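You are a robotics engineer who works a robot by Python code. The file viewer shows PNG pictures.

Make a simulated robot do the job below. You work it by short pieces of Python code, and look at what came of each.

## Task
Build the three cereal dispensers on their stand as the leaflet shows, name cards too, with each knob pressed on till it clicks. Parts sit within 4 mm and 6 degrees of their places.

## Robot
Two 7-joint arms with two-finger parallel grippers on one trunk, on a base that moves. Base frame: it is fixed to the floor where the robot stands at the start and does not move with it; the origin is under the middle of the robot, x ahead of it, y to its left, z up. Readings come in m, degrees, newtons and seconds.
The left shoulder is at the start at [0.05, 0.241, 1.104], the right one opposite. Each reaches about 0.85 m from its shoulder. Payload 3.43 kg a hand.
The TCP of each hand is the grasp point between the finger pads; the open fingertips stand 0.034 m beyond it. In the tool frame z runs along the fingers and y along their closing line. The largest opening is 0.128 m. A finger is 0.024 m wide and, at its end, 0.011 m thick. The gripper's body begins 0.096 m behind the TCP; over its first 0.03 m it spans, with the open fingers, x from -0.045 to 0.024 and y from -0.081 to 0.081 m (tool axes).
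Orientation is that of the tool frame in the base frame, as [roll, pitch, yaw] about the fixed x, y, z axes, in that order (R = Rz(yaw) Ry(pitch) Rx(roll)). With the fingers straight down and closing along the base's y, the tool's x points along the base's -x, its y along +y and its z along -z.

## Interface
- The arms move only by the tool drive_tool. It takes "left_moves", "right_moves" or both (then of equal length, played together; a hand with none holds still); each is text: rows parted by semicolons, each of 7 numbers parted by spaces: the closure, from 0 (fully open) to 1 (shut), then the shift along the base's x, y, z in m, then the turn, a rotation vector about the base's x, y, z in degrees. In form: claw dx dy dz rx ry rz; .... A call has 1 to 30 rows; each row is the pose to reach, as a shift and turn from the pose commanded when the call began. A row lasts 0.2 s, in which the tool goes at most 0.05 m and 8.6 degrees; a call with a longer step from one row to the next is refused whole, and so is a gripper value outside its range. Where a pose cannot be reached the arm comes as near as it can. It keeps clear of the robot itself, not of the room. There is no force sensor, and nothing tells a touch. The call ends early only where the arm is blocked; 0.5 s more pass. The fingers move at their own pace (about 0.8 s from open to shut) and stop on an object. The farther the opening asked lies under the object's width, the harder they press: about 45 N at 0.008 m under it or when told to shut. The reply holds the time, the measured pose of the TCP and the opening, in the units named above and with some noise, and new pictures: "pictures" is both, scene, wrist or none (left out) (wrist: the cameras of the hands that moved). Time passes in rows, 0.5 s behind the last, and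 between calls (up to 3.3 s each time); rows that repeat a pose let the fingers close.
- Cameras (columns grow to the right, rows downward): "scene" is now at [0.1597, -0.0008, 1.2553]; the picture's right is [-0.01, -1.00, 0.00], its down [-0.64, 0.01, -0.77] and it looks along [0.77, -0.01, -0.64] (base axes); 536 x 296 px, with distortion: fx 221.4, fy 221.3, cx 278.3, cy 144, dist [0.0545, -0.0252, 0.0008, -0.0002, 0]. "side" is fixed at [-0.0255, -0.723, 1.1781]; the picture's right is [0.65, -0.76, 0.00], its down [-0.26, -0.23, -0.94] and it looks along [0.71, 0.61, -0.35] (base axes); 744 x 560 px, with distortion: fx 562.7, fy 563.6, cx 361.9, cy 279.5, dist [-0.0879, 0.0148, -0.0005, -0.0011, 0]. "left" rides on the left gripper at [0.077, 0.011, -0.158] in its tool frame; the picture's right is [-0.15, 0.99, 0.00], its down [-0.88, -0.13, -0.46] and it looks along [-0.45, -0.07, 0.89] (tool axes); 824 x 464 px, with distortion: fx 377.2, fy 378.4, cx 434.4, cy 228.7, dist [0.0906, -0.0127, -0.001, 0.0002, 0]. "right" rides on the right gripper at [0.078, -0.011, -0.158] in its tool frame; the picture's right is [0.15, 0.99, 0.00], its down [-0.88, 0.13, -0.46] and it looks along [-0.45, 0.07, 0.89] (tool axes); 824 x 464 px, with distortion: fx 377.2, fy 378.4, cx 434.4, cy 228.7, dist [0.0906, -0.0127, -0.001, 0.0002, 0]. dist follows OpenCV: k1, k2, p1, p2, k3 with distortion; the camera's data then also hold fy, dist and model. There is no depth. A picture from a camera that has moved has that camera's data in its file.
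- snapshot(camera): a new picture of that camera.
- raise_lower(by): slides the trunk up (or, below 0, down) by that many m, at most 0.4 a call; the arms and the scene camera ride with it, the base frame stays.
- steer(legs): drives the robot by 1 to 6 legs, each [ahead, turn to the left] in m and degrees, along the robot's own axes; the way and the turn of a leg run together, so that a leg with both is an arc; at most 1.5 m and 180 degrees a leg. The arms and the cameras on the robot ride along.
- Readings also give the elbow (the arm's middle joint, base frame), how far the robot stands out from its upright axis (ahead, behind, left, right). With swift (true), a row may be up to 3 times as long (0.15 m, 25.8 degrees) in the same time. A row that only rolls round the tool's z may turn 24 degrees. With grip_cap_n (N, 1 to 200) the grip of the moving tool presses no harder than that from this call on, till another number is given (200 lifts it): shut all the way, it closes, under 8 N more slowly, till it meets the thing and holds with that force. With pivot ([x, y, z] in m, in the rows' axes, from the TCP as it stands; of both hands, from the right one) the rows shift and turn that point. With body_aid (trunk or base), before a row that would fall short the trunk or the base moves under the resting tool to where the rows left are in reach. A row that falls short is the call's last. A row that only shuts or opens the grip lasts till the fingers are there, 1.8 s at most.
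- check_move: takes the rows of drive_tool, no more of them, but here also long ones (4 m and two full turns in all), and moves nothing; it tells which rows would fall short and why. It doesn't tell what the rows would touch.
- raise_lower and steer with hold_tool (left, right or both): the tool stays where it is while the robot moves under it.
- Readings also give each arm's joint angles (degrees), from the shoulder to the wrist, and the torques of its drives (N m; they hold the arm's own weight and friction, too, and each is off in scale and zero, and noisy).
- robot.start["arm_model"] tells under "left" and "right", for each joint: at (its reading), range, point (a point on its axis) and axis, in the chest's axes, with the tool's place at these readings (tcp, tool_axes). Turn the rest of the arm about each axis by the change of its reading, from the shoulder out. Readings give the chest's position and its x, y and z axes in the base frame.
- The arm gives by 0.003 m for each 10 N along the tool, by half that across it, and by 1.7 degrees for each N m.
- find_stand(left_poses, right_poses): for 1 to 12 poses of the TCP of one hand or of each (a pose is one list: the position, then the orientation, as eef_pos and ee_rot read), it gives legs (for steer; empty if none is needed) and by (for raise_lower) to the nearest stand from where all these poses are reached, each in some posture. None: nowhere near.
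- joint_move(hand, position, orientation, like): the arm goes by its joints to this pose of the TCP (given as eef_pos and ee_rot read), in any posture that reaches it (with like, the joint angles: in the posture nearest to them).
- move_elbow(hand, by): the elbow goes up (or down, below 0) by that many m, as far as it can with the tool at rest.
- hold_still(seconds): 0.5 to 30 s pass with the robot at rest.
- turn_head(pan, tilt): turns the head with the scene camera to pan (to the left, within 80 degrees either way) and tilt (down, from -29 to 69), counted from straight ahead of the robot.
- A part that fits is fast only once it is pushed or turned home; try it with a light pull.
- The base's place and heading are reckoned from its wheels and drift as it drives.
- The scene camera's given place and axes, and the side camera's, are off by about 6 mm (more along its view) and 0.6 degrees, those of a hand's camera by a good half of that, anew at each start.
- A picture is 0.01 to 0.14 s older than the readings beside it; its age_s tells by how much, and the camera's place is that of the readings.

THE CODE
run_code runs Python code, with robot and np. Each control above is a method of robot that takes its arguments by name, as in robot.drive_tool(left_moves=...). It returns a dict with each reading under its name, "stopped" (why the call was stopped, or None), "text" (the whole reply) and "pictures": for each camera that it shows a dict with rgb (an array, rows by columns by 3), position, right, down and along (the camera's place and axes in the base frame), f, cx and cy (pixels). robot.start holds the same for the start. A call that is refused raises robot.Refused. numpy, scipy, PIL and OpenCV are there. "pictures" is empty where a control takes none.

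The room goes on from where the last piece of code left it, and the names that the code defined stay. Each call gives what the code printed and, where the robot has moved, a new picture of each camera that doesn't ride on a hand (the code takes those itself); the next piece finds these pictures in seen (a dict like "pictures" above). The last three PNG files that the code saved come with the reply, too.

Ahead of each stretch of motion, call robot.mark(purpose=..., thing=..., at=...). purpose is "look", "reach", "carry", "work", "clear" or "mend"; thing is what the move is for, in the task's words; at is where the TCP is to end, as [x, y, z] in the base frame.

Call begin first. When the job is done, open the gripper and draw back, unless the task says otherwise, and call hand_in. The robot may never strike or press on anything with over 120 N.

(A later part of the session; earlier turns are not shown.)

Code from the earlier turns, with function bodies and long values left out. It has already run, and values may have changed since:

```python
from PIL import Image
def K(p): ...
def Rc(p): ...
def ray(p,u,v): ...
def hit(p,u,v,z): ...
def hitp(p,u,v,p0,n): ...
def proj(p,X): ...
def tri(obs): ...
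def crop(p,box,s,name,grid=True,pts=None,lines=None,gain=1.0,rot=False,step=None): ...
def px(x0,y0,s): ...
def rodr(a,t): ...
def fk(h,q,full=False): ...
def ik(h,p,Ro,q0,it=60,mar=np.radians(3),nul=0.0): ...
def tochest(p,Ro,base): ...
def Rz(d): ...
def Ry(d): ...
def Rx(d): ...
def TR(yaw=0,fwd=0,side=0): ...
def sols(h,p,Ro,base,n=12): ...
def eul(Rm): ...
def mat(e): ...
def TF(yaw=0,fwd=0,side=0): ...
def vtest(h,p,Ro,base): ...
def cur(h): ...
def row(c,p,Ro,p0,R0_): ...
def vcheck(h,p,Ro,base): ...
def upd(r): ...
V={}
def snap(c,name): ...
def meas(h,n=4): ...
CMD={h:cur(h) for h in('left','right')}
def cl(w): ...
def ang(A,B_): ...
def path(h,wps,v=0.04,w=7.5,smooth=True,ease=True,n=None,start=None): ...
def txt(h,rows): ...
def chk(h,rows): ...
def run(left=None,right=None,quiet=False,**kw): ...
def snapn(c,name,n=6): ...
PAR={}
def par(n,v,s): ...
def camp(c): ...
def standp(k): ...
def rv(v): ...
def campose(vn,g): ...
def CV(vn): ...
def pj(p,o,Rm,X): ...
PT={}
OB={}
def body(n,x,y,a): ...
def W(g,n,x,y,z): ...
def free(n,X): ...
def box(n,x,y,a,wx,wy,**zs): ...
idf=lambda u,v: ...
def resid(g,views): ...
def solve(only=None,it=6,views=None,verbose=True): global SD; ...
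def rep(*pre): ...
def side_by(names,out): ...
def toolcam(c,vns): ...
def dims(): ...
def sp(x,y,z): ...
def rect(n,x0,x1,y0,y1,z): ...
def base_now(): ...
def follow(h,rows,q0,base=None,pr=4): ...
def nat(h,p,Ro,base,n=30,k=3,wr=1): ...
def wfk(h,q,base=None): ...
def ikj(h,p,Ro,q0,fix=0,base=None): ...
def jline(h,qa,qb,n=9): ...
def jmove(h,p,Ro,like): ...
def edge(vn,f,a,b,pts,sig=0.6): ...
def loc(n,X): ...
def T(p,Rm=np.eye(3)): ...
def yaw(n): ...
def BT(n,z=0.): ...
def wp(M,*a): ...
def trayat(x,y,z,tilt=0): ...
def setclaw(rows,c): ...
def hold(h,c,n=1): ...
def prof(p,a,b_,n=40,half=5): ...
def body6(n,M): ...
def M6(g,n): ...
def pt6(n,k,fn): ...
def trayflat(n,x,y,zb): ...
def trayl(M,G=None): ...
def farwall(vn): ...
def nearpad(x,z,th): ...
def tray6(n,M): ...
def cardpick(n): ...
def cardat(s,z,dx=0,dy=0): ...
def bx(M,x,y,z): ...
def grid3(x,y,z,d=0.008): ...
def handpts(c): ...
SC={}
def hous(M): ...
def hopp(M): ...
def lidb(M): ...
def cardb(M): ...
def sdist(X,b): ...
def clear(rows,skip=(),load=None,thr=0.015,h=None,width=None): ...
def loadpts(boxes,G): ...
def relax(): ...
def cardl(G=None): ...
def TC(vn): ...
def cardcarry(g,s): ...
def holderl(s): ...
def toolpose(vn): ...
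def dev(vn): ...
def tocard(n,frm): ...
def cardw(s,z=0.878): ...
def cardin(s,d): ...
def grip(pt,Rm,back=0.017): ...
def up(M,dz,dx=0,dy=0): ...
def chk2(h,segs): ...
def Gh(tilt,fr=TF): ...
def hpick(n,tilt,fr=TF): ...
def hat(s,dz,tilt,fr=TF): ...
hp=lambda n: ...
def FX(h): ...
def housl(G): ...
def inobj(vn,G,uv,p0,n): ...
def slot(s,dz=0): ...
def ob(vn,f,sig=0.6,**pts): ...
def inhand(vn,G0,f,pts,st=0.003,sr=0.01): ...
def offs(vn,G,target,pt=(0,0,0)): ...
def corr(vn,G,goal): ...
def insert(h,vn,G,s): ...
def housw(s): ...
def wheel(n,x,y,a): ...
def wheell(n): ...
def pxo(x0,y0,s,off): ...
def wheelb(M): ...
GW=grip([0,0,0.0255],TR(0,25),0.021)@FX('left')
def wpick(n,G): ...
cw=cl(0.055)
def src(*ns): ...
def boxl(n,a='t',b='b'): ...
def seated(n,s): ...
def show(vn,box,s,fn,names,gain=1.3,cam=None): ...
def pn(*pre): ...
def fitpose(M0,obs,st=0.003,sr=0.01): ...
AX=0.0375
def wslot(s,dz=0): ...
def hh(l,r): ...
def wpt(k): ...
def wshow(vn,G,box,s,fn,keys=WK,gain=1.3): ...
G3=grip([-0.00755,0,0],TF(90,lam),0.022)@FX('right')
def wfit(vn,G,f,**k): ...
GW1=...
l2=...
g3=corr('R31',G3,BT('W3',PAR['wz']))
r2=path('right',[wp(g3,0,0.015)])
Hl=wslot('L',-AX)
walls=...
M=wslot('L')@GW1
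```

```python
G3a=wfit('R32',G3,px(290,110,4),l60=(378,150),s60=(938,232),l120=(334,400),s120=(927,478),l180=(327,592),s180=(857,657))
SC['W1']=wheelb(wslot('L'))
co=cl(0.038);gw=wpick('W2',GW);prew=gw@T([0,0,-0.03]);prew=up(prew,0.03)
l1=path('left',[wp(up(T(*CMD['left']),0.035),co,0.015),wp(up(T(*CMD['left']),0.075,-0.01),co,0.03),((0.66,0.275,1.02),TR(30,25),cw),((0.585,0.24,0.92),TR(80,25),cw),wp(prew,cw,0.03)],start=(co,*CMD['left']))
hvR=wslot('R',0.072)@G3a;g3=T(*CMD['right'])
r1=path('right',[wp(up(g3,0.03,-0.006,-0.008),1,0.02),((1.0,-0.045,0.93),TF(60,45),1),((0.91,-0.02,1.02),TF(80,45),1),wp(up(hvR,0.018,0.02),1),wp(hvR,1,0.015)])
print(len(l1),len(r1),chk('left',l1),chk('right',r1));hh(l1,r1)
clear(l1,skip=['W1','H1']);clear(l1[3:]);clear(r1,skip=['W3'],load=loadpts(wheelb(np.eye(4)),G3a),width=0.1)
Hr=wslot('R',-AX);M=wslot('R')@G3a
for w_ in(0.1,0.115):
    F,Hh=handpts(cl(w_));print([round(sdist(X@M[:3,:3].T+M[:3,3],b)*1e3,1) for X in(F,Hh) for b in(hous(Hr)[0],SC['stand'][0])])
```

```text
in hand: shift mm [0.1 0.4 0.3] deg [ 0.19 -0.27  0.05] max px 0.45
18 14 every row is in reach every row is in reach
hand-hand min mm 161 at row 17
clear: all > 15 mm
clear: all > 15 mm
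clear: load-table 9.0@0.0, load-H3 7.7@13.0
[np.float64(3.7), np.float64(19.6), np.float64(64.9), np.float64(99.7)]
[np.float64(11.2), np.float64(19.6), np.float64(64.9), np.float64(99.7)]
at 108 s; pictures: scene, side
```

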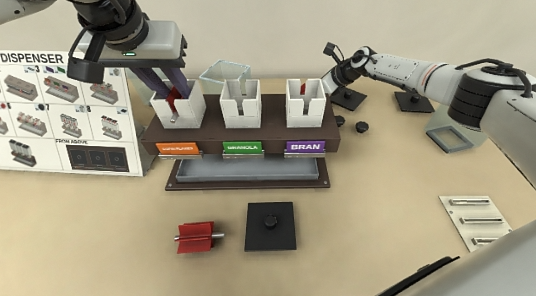

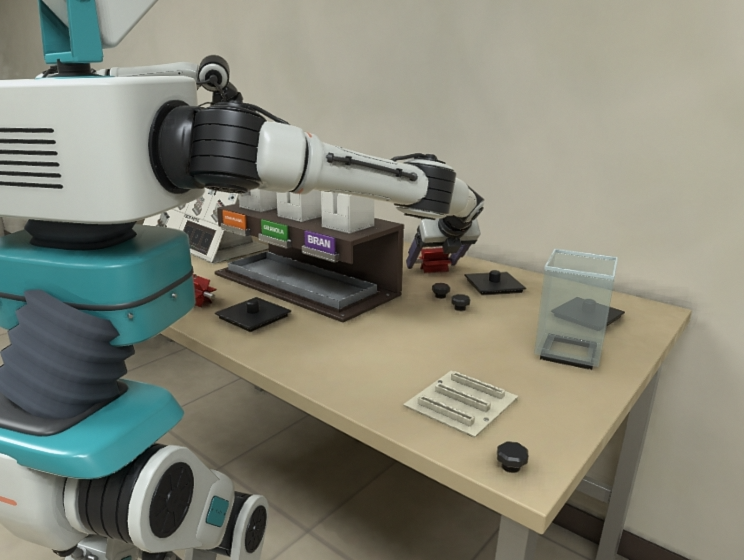

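```python
robot.mark(purpose='clear',thing='first paddle wheel',at=CMD['left'][0].tolist())
run(left=hold('left',co))
robot.mark(purpose='carry',thing='second paddle wheel (left hand goes for the third)',at=(wslot('R')@G3a)[:3,3].tolist())
run(left=l1,right=r1)
snapn('right','R33');snapn('left','L13');snapn('scene','S17',3)
ob('R33',px(0,0,1));ob('L13',px(0,0,1))
Image.fromarray(V['R33']['rgb']).save('a.png')
show('R33',(280,20,600,300),4,'b.png',pn('HR_','HM_','st_top'))
show('L13',(330,40,530,240),5,'c.png',pn('W2_'))
```

```text
left at [0.7913 0.2954 0.9656] err mm [-1.4 -0.9  1.1] deg [-0.   0.  -0.3] w 0.0387 q [100.9, 13.8, -89.5, 77.9, -97.2, 76.4, -138.4] t 109.2
left at [0.5762 0.2355 0.8488] err mm [-1.7  0.2  0.4] deg [ 0.2  0.2 -0.3] w 0.0546 q [104.0, -0.6, -107.7, 101.6, -84.8, 94.7, -12.8] t 113.4
right at [0.7929 0.0112 1.0058] err mm [ 0.2 -0.3  1.2] deg [-0.1  0.2  0.2] w 0.1 q [94.7, 76.8, -80.7, 104.7, -57.5, 67.7, -39.5] t 113.4
b.png HR_FLt=(409,569) HR_FLb=(423,744) HR_FRt=(327,1058) HR_BLt=(889,637) HR_BLb=(792,793) HM_FLb=(510,184) HM_FRt=(463,241) HM_FRb=(465,482) HM_BLb=(838,236) HM_BRt=(912,311) HM_BRb=(814,533)
c.png W2_long=(372,19) W2_l0=(648,188) W2_s0=(681,579) W2_l60=(546,333) W2_s60=(600,715) W2_l120=(297,372) W2_s120=(398,744) W2_l180=(182,264) W2_s180=(299,636) W2_l240=(297,134) W2_s240=(389,513) W2_l300=(517,97) W2_s300=(571,485) W2_short=(499,658)
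at 113 s; pictures: scene, side, a.png, b.png, c.png
```

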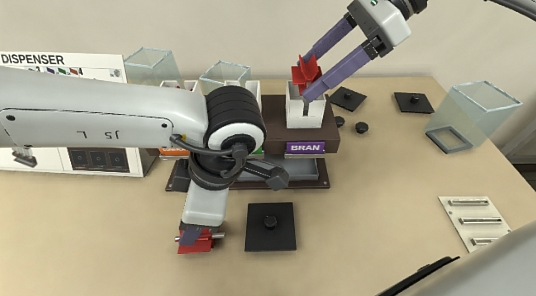

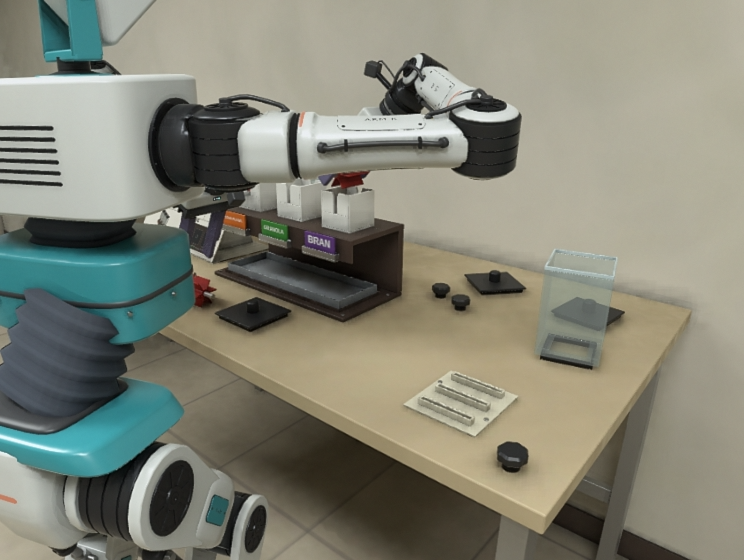

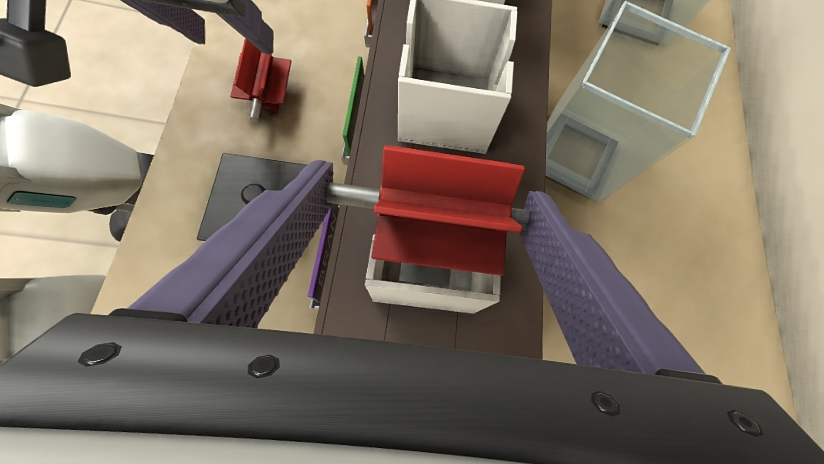

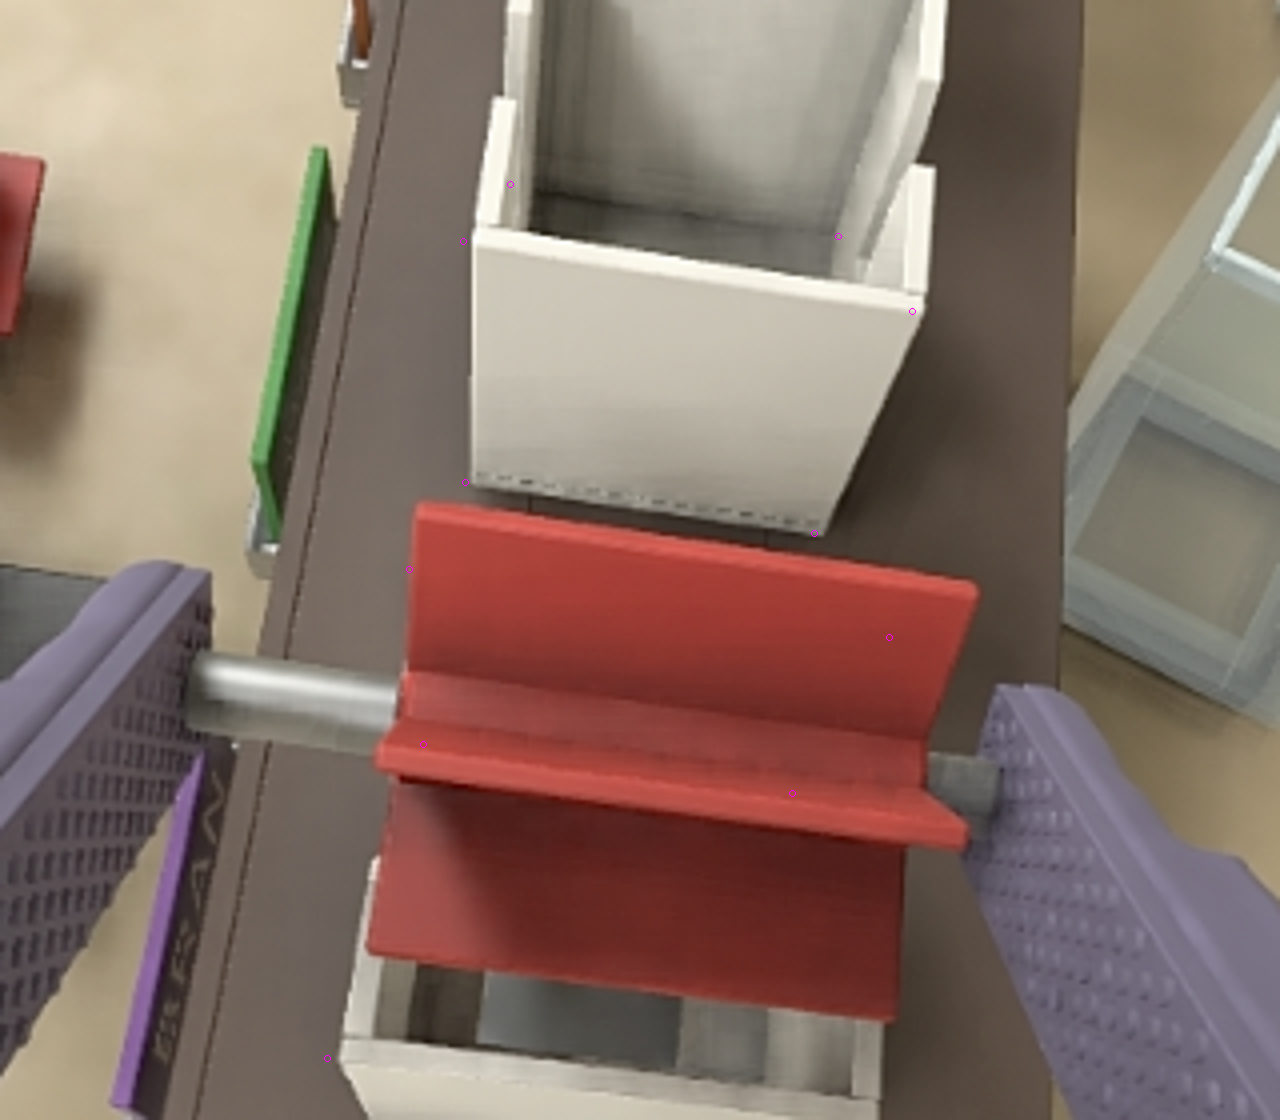

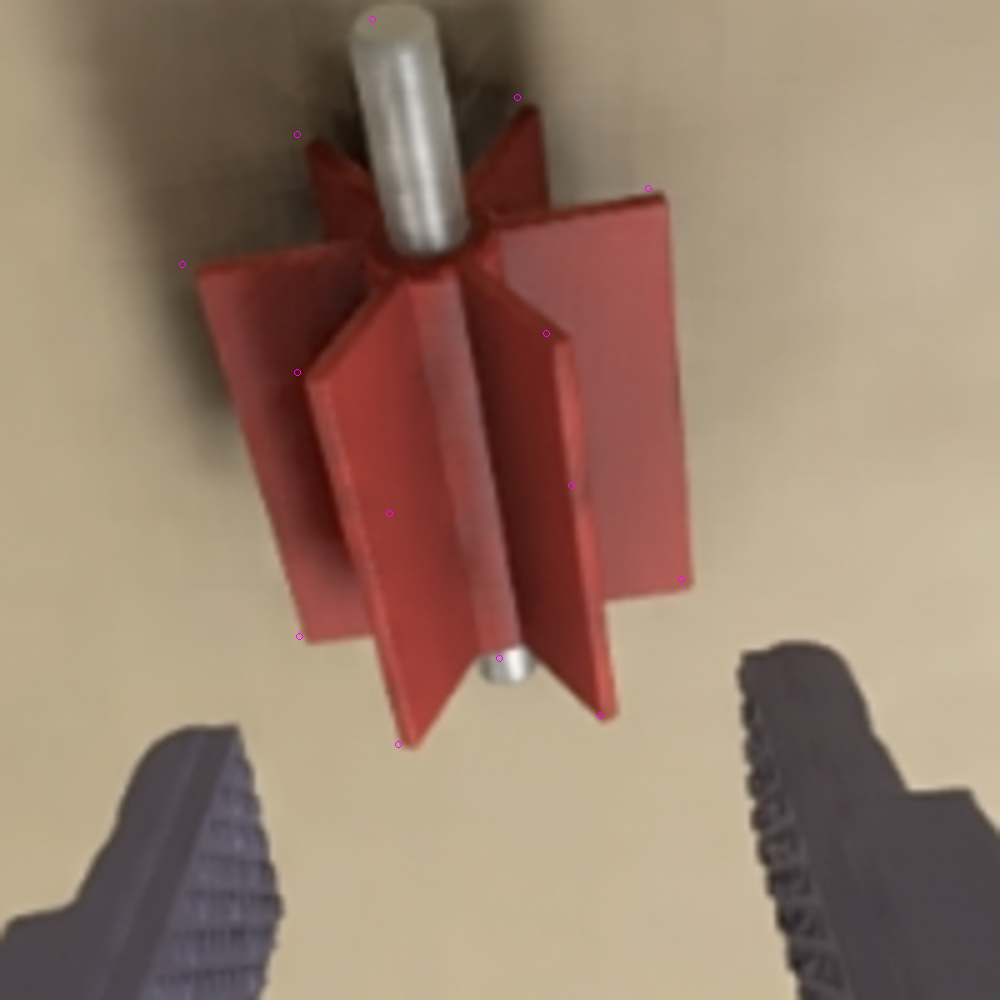

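```python
show('R33',(340,220,530,330),6,'a.png',pn('HR_'))
show('R33',(530,0,750,220),5,'b.png',pn('hop2_'))
show('R33',(210,20,310,130),8,'c.png',pn('W2_'))
```

```text
a.png HR_FRt=(131,387) HR_FRb=(185,485) HR_BRt=(933,485) HR_BRb=(786,557)
b.png hop2_FL=(464,6) hop2_FR=(250,413) hop2_BL=(989,244) hop2_BR=(809,681)
c.png W2_long=(333,793) W2_l0=(153,618) W2_s0=(234,264) W2_l60=(186,516) W2_s60=(268,146) W2_l120=(408,545) W2_s120=(481,177) W2_l180=(571,670) W2_s180=(635,320) W2_l240=(522,758) W2_s240=(585,422) W2_l300=(325,735) W2_s300=(396,396) W2_short=(448,236)
at 113 s; pictures: a.png, b.png, c.png
```

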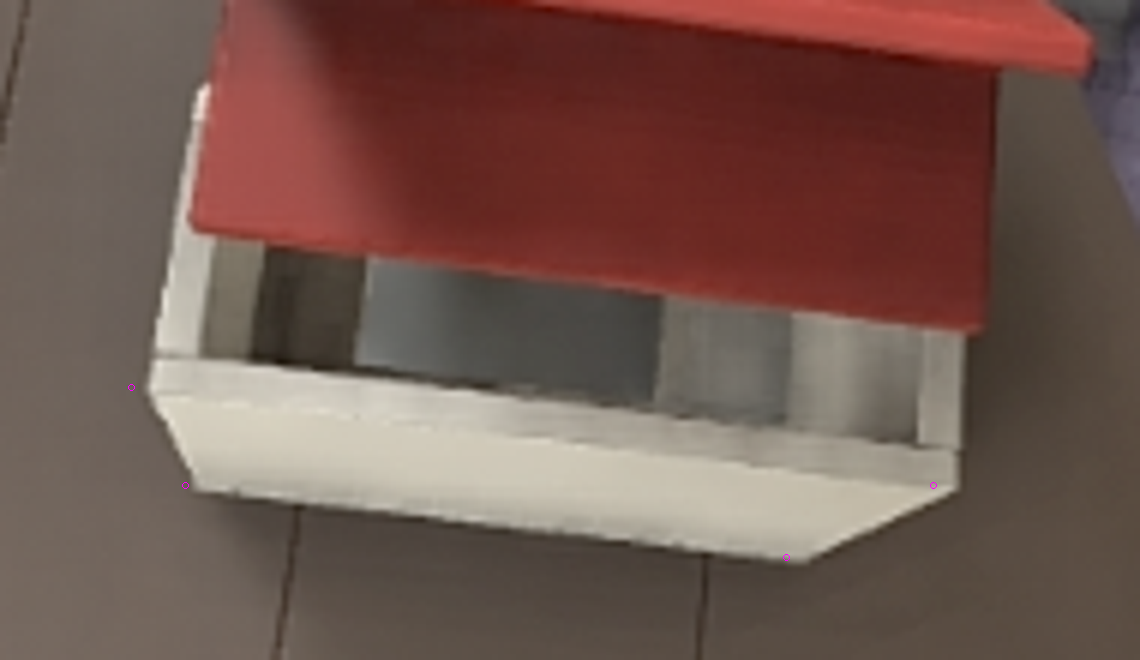

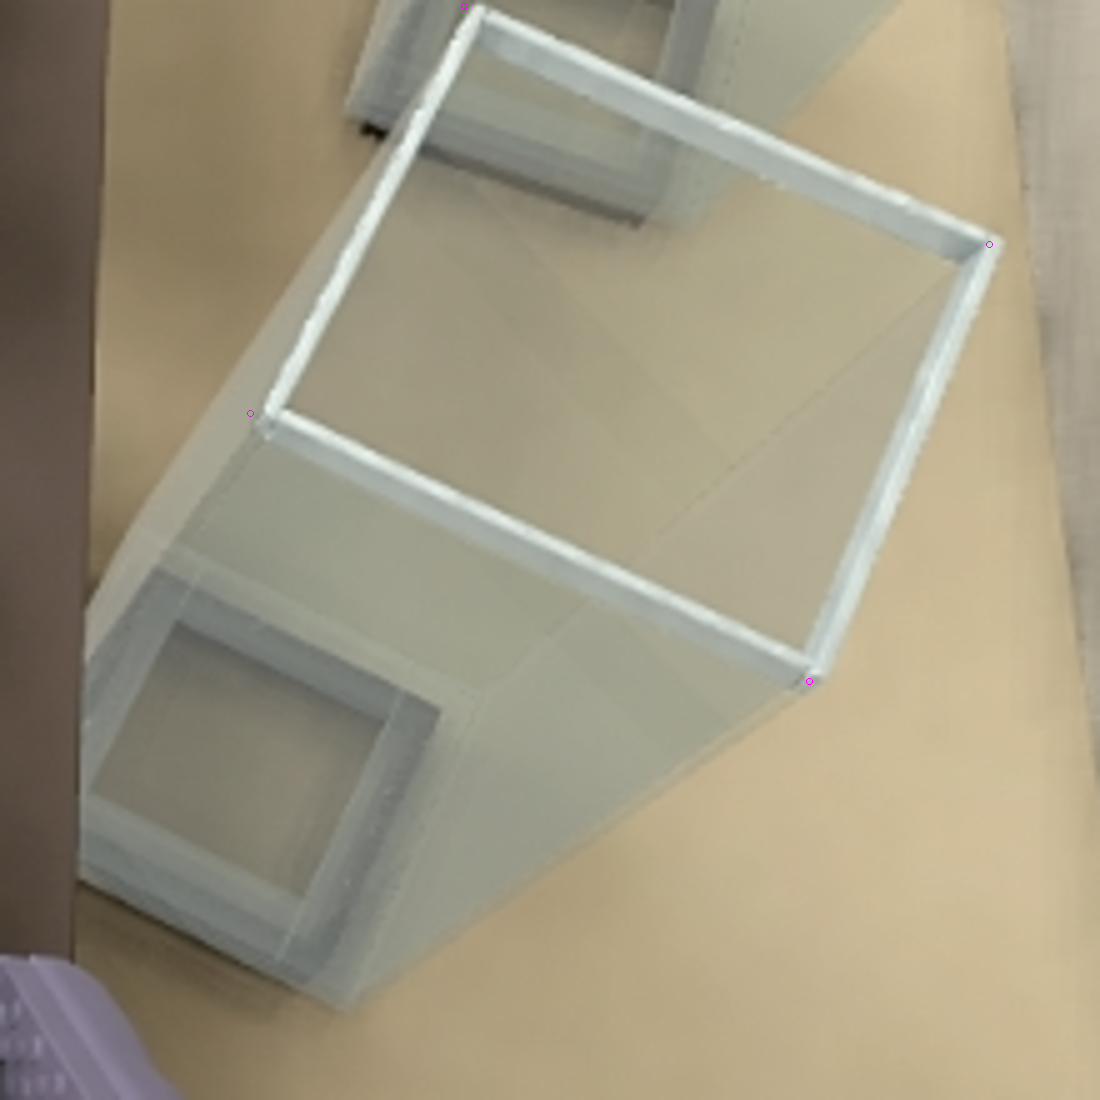

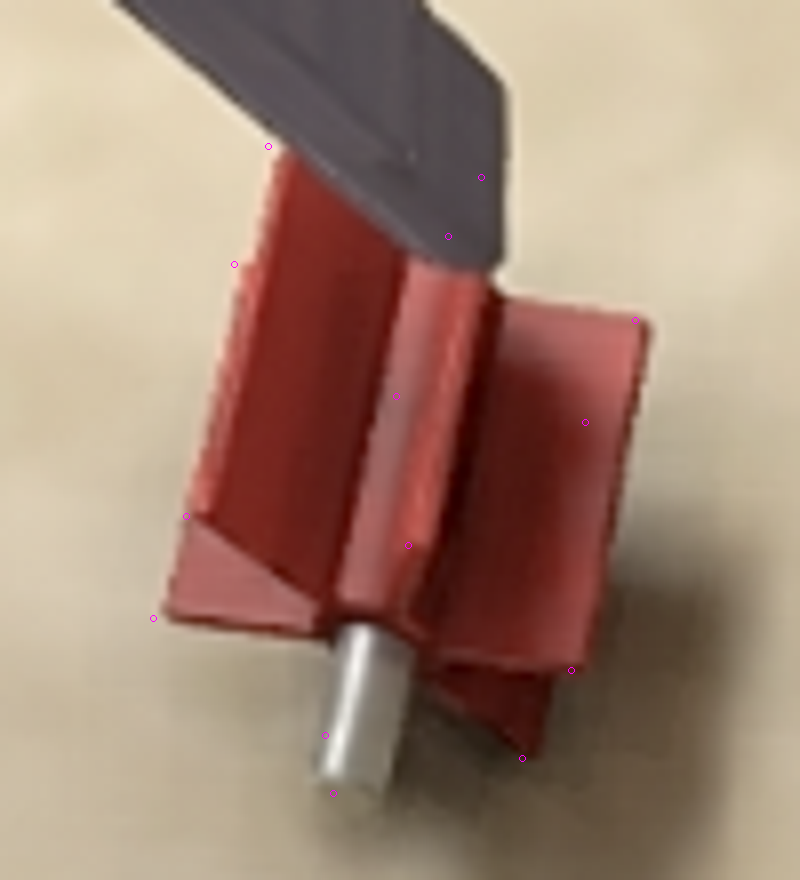

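```python
ob('R33',px(340,220,6),0.5,HR_FRt=(146,389),HR_FRb=(198,489),HR_BRt=(958,488),HR_BRb=(803,563))
ob('R33',px(280,20,4),0.5,HM_FRt=(473,241),HM_FRb=(473,484),HM_BRt=(924,311),HM_BRb=(824,535))
ob('R33',px(530,0,5),0.7,hop2_FL=(474,3),hop2_FR=(259,416),hop2_BL=(1002,241),hop2_BR=(822,681))
ob('R33',px(210,20,8),0.6,W2_l0=(163,617),W2_s180=(652,321),W2_l180=(585,672),W2_l120=(421,546),W2_l240=(535,757),W2_l60=(199,518))
ob('L13',px(330,40,5),0.5,W2_l0=(665,196),W2_s0=(693,586),W2_l60=(562,340),W2_s60=(610,719),W2_l120=(315,378),W2_s120=(410,747),W2_l180=(198,269),W2_s180=(308,643),W2_l240=(313,141),W2_l300=(532,105),W2_long=(392,25))
solve(only=['L13','R33','W2','HR','HM','hop2'],views=[v for v in OB if v in('L13','R33','L9','R29','L11') or any(k.startswith(('W2','hop2')) for k in OB[v])]);rep('HR','HM','W2','hop2','L13','R33');dev('L13');dev('R33')
G3a=wfit('R33',G3,px(280,20,4),l60=(418,510),s60=(978,592),l120=(375,760),s120=(967,838),l180=(367,950),s180=(896,1017))
offs('R33',G3a,wslot('R'))
def wins(h,vn,G,s): return path(h,[wp(corr(vn,G,wslot(s,0.068)),1,0.002),wp(corr(vn,G,wslot(s,0.055)),1,0.006),wp(corr(vn,G,wslot(s,0.0)),1,0.011)],ease=False)
r2=wins('right','R33',G3a,'R');gw=corr('L13',GW,BT('W2',PAR['wz']));l2=path('left',[wp(gw,cw,0.015)])
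print(len(l2),len(r2),chk('left',l2),chk('right',r2));clear(l2,skip=['W2']);hh(l2,r2)
```

```text
scene0 rms 0.61 []
side0 rms 0.77 []
left0 rms 0.90 [('H3_FRt', [-2.7, 0.2])]
L1 rms 0.78 [('H1_BLt', [2.5, 0.5])]
R1 rms 0.69 []
S2 rms 0.73 []
R6 rms 0.68 []
R11 rms 0.37 []
R10 rms 0.51 []
R29 rms 0.75 []
L9 rms 0.65 []
L11 rms 0.47 []
R33 rms 0.48 []
L13 rms 0.45 []
HR .x=801.00(0.11) .y=27.40(0.11) .a=0.27(0.11)
HM .x=800.78(0.14) .y=162.59(0.15) .a=0.18(0.14)
W2 .x=576.89(0.15) .y=256.99(0.13) .a=93.02(0.13)
hop2 .x=986.48(0.46) .y=232.08(0.48) .a=-22.05(0.25)
L13 .t0=1.67(0.43) .r0=-0.05(0.09) .t1=-0.71(0.47) .r1=-0.06(0.09) .t2=-0.09(0.58) .r2=0.01(0.09)
R33 .t0=-1.29(0.33) .r0=0.02(0.06) .t1=0.24(0.32) .r1=0.08(0.05) .t2=-1.00(0.42) .r2=0.04(0.05)
true - commanded mm [-1.4 -0.2  0.5] deg [ 0.07  0.01 -0.28]
true - commanded mm [-0.8 -0.2 -0.6] deg [-0.1   0.37  0.08]
in hand: shift mm [0.1 0.5 0.1] deg [ 0.3  -0.2   0.01] max px 0.35
R33 part point in target frame mm [-0.9 -0.1 71.2] deg [0.01 0.44 0.03]
5 9 every row is in reach every row is in reach
clear: all > 15 mm
hand-hand min mm 162 at row 0
at 113 s; pictures: scene, side
```

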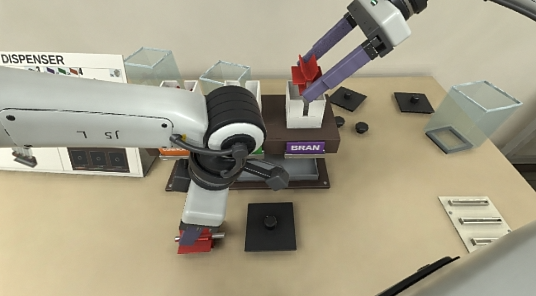

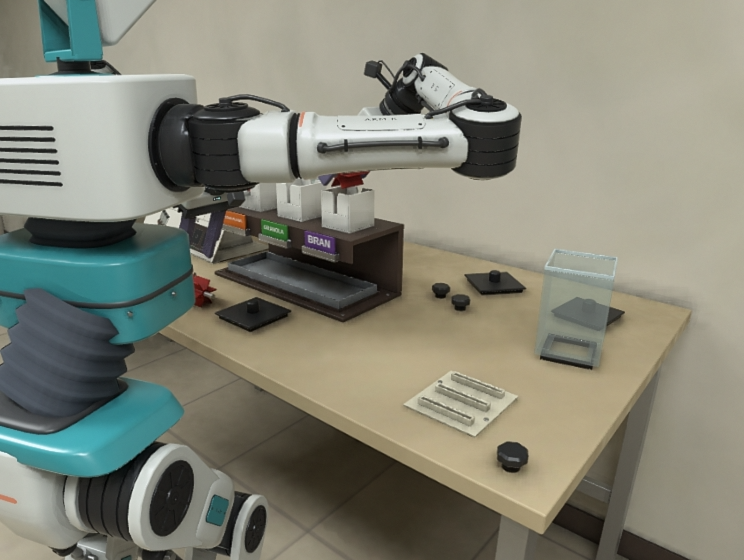

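```python
robot.mark(purpose='carry',thing='second paddle wheel (left hand reaches the third)',at=r2[-1][1].tolist())
run(left=l2,right=r2)
robot.mark(purpose='reach',thing='third paddle wheel',at=gw[:3,3].tolist())
run(left=hold('left',1.,3),grip_cap_n=30)
snapn('right','R34');snapn('left','L14');snapn('scene','S18',3)
ob('R34',px(0,0,1));ob('L14',px(0,0,1))
show('R34',(280,20,600,340),3.5,'a.png',pn('HR_','HM_','st_top'))
wshow('L14',GW,(340,60,520,260),5,'b.png')
```

```text
left at [0.5785 0.2496 0.7898] err mm [-0.2  1.4 -0.9] deg [ 0.2  0.2 -0.3] w 0.0546 q [99.1, -0.7, -114.2, 100.6, -90.5, 89.2, -12.1] t 115.6
right at [0.7935 0.0116 0.9329] err mm [-0.  -0.  -0.5] deg [-0.1  0.2  0.4] w 0.1 q [86.2, 78.4, -83.8, 106.7, -59.7, 58.4, -45.7] t 115.6
left at [0.5788 0.25   0.79  ] err mm [ 0.1  1.8 -0.7] deg [-0.2  0.1  0.1] w 0.0317 q [99.1, -0.4, -114.0, 100.6, -90.3, 89.0, -12.1] t 117.3
a.png HR_FLt=(322,230) HR_FLb=(346,511) HR_FRt=(212,826) HR_FRb=(274,934) HR_BLt=(917,325) HR_BLb=(761,571) HR_BRt=(899,915) HR_BRb=(735,991) HM_FRb=(395,227) HM_BRb=(782,290)
l0=(682,297) l60=(561,491) l120=(251,536) l180=(110,383) l240=(252,213) l300=(517,172) s0=(702,713) s60=(609,888) s120=(368,920) s180=(249,775) s240=(355,618) s300=(568,588) long=(348,109)
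at 117 s; pictures: scene, side, S18.png, a.png, b.png
```

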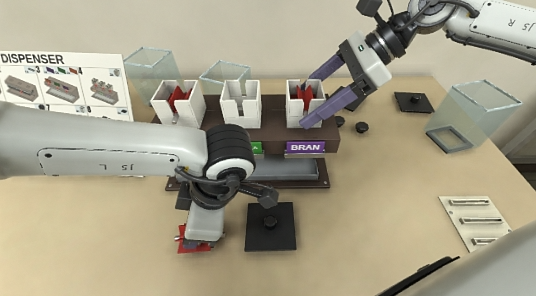

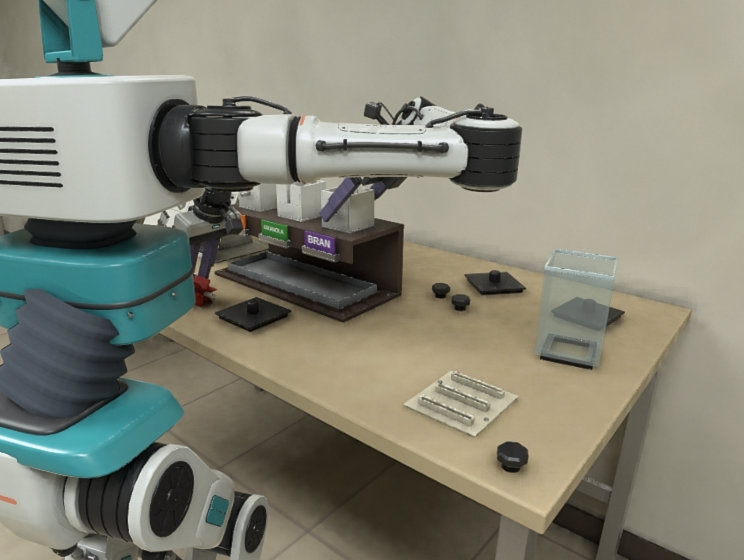

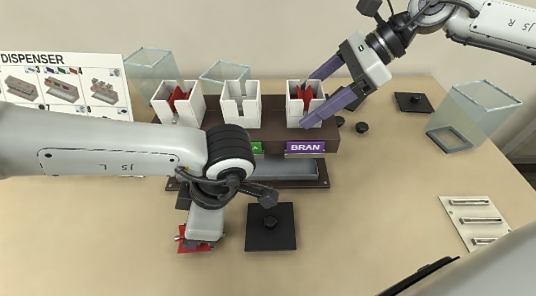

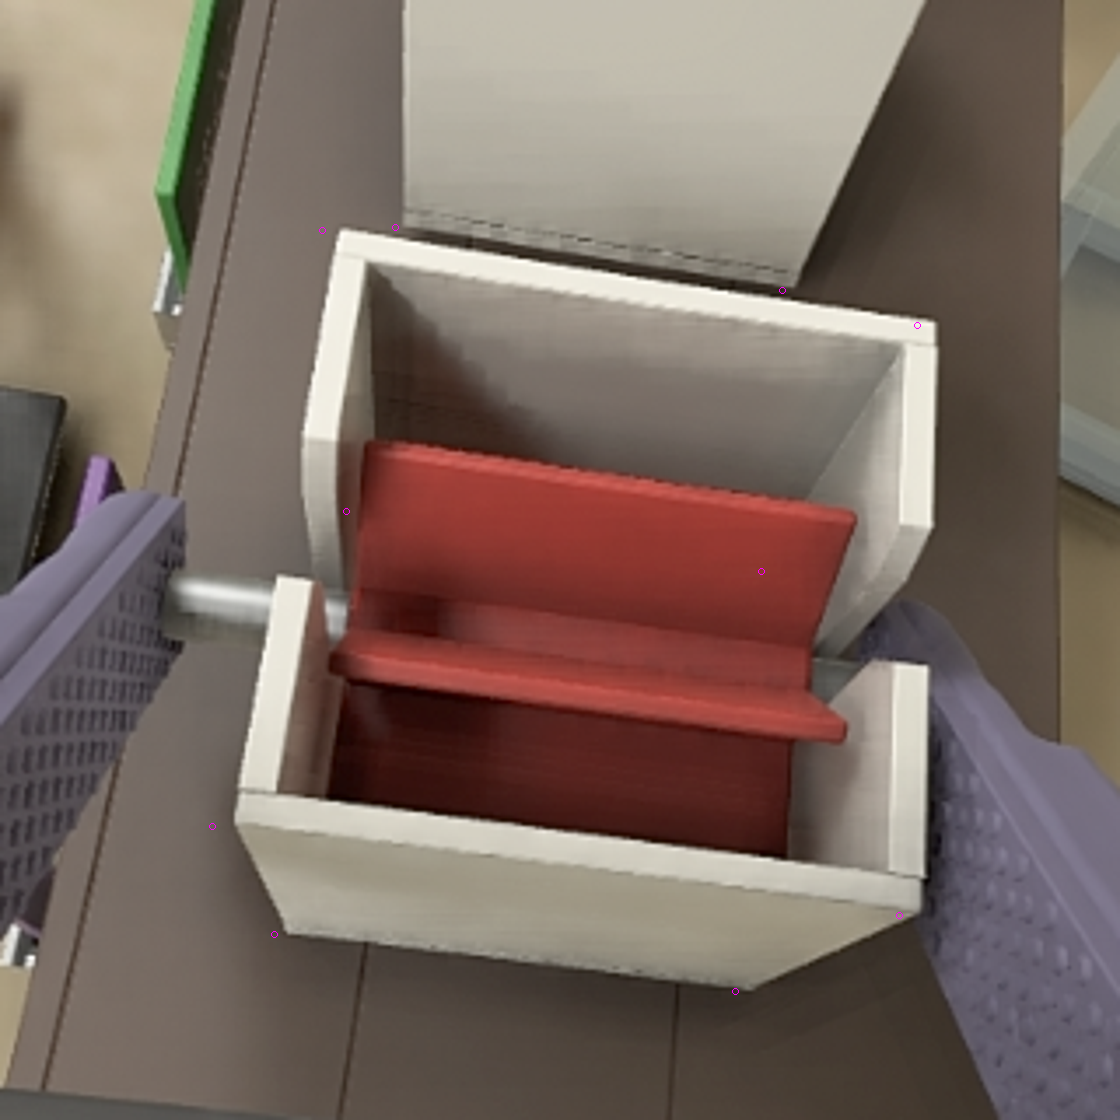

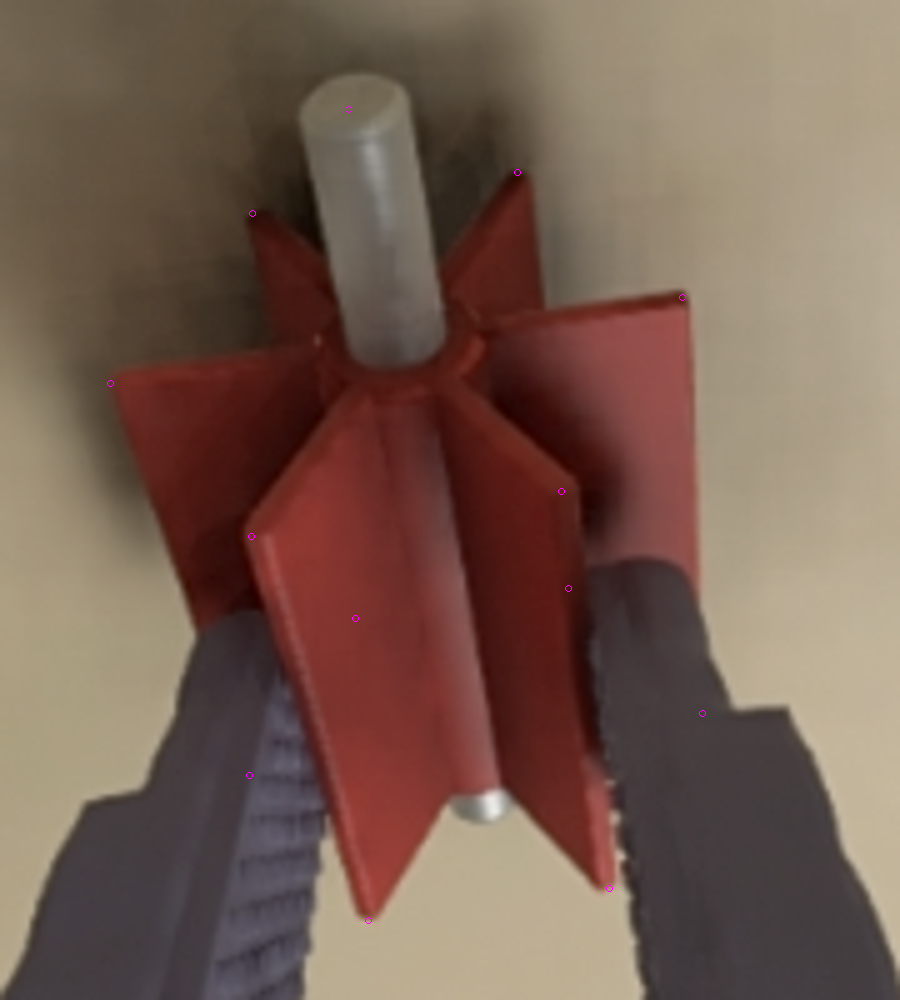

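```python
ob('R34',px(280,20,3.5),0.5,HR_FLt=(339,227),HR_BLt=(936,322),HR_FRt=(234,821),HR_BRt=(920,911),HR_FRb=(288,931),HR_BRb=(750,990),HM_FRb=(404,225),HM_BRb=(796,287))
solve(only=['R34','HR'],views=['R34','R33','R29','L9']);rep('HR');dev('R34')
G3b=wfit('R34',G3a,px(280,20,3.5),l60=(366,446),s60=(856,517),l120=(328,664),s120=(847,733))
offs('R34',G3b,wslot('R'))
GW2=wfit('L14',GW,px(340,60,5),l0=(686,296),l60=(568,488),l120=(254,533),l180=(112,380),l240=(255,214),l300=(521,173),s60=(606,888),s120=(369,920),long=(353,105))
for vn in V:
    if V[vn]['cam']in('left','right') and V[vn].get('stand',0)==1 and vn not in('TL','TR'):
        try: cv=CV(vn)
        except Exception: continue
        for k in('knob1','knob2','knob3'):
            X=np.array(PT[k](PAR));d=(X-cv['position'])@cv['along']
            if 0.05<d<0.45:
                u,v=proj(cv,[X])[0]
                if 15<u<810 and 15<v<330: print(vn,k,round(u),round(v),'dist %.2f'%np.linalg.norm(X-cv['position']),'elev %.0f'%np.degrees(np.arcsin((cv['position'][2]-X[2])/np.linalg.norm(X-cv['position']))),vn in OB and len(OB[vn]))
```

```text
R34 rms 0.64 []
R33 rms 0.47 []
R29 rms 0.76 []
L9 rms 0.66 []
HR .x=801.02(0.09) .y=27.41(0.09) .a=0.26(0.08)
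true - commanded mm [-0.5 -0.2  0.2] deg [-0.11  0.31  0.2 ]
in hand: shift mm [ 0.1 -0.1  0.2] deg [-0.1  -0.17 -0.05] max px 0.35
R34 part point in target frame mm [ 0.3 -0.   1. ] deg [-0.11 -0.23  0.08]
in hand: shift mm [-0.1  0.1 -0. ] deg [-0.15 -0.28 -0.38] max px 0.65
R15 knob2 198 303 dist 0.47 elev 43 18
R16 knob2 185 311 dist 0.46 elev 41 False
R18 knob1 128 317 dist 0.52 elev 38 19
R18 knob2 43 287 dist 0.54 elev 36 19
R18 knob3 570 295 dist 0.73 elev 26 19
R19 knob1 115 328 dist 0.50 elev 37 False
R19 knob2 24 297 dist 0.53 elev 35 False
R20 knob3 162 86 dist 0.22 elev 56 False
R25 knob1 594 29 dist 0.45 elev 66 10
R25 knob2 653 71 dist 0.47 elev 61 10
R26 knob1 613 19 dist 0.41 elev 64 False
R26 knob2 678 66 dist 0.43 elev 59 False
at 117 s; pictures: none, as the robot has not moved
```

```python
crop(CV('R20'),(110,35,220,145),9,'a.png',gain=2.0,grid=False)
crop(CV('R25'),(560,0,700,110),8,'b.png',gain=2.0,grid=False)
snapn('side','D13',10)
a=V['D13']['rgb'];im=np.hstack([a[430:480,485:540],a[270:320,422:477]]);Image.fromarray((255*(im/255.)**(1/1.8)).astype(np.uint8)).resize((1320,600),Image.BICUBIC).save('c.png')
```

```text
at 117 s; pictures: b.png, D13.png, c.png
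```

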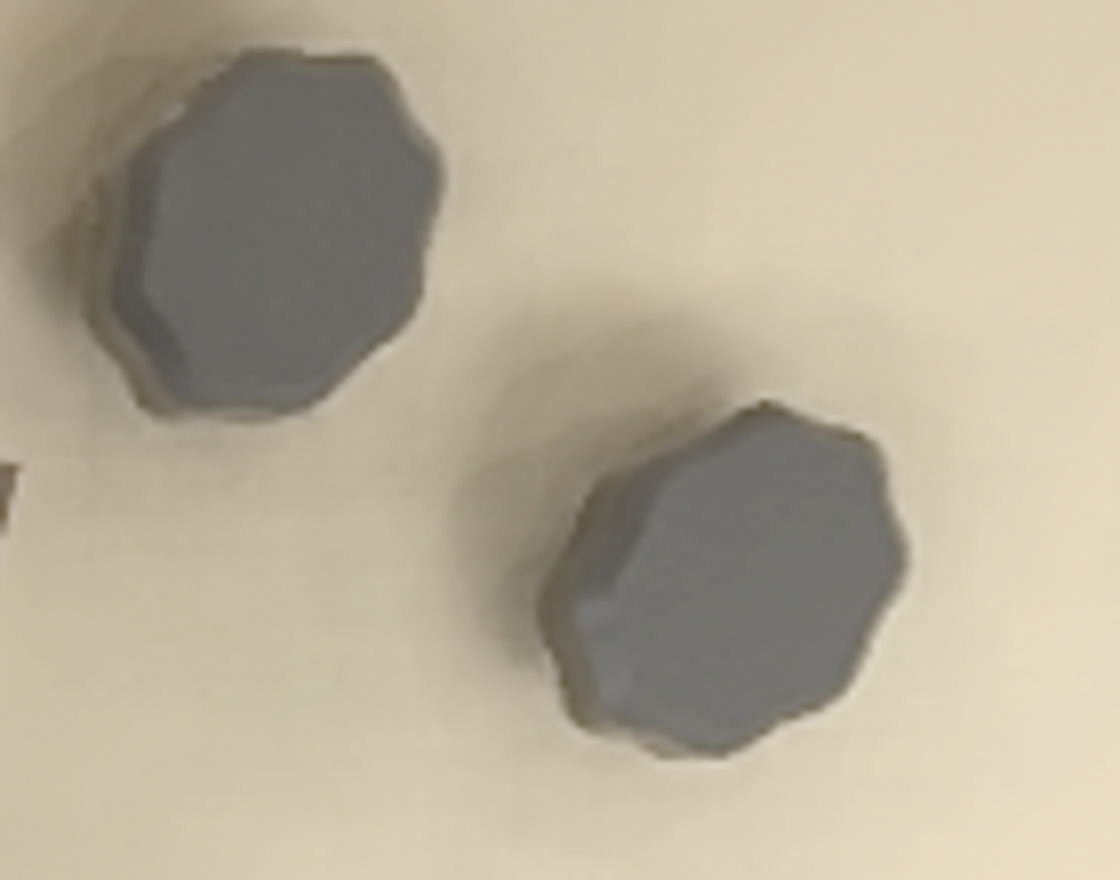

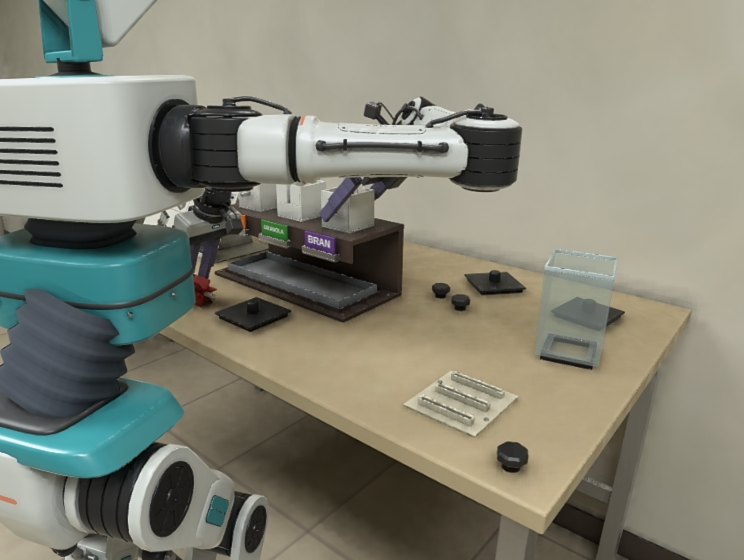

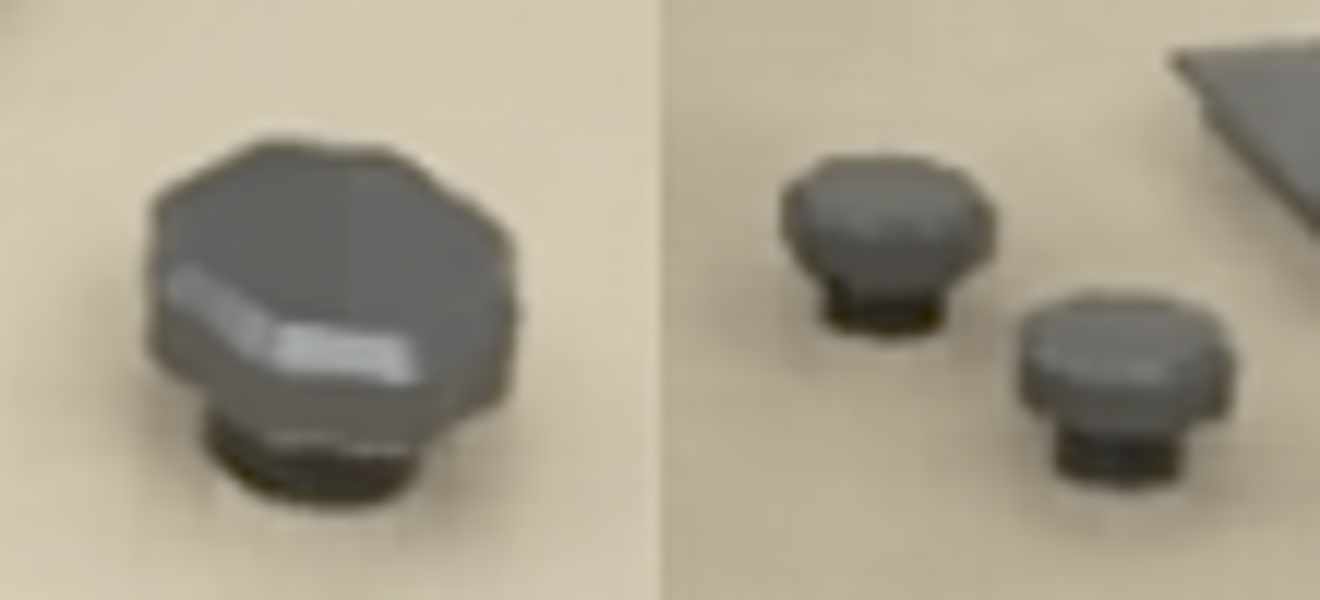

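View a.png

```text
The path a.png is not an absolute path, it should start with `/`. Maybe you meant /a.png?
```

```python
import os;print(os.getcwd())
crop(CV('R20'),(110,35,220,145),9,'a.png',gain=2.0,grid=False)
a=V['L10']['rgb'];Image.fromarray(a[10:215,440:824]).rotate(180).resize((384*4,205*4),Image.BICUBIC).save('b.png')
Image.fromarray(V['L8']['rgb'][250:345,190:345]).rotate(180).resize((155*8,95*8),Image.BICUBIC).save('c.png')
```

```text
/workdir/runs/start0
at 117 s; pictures: a.png, b.png, c.png
```

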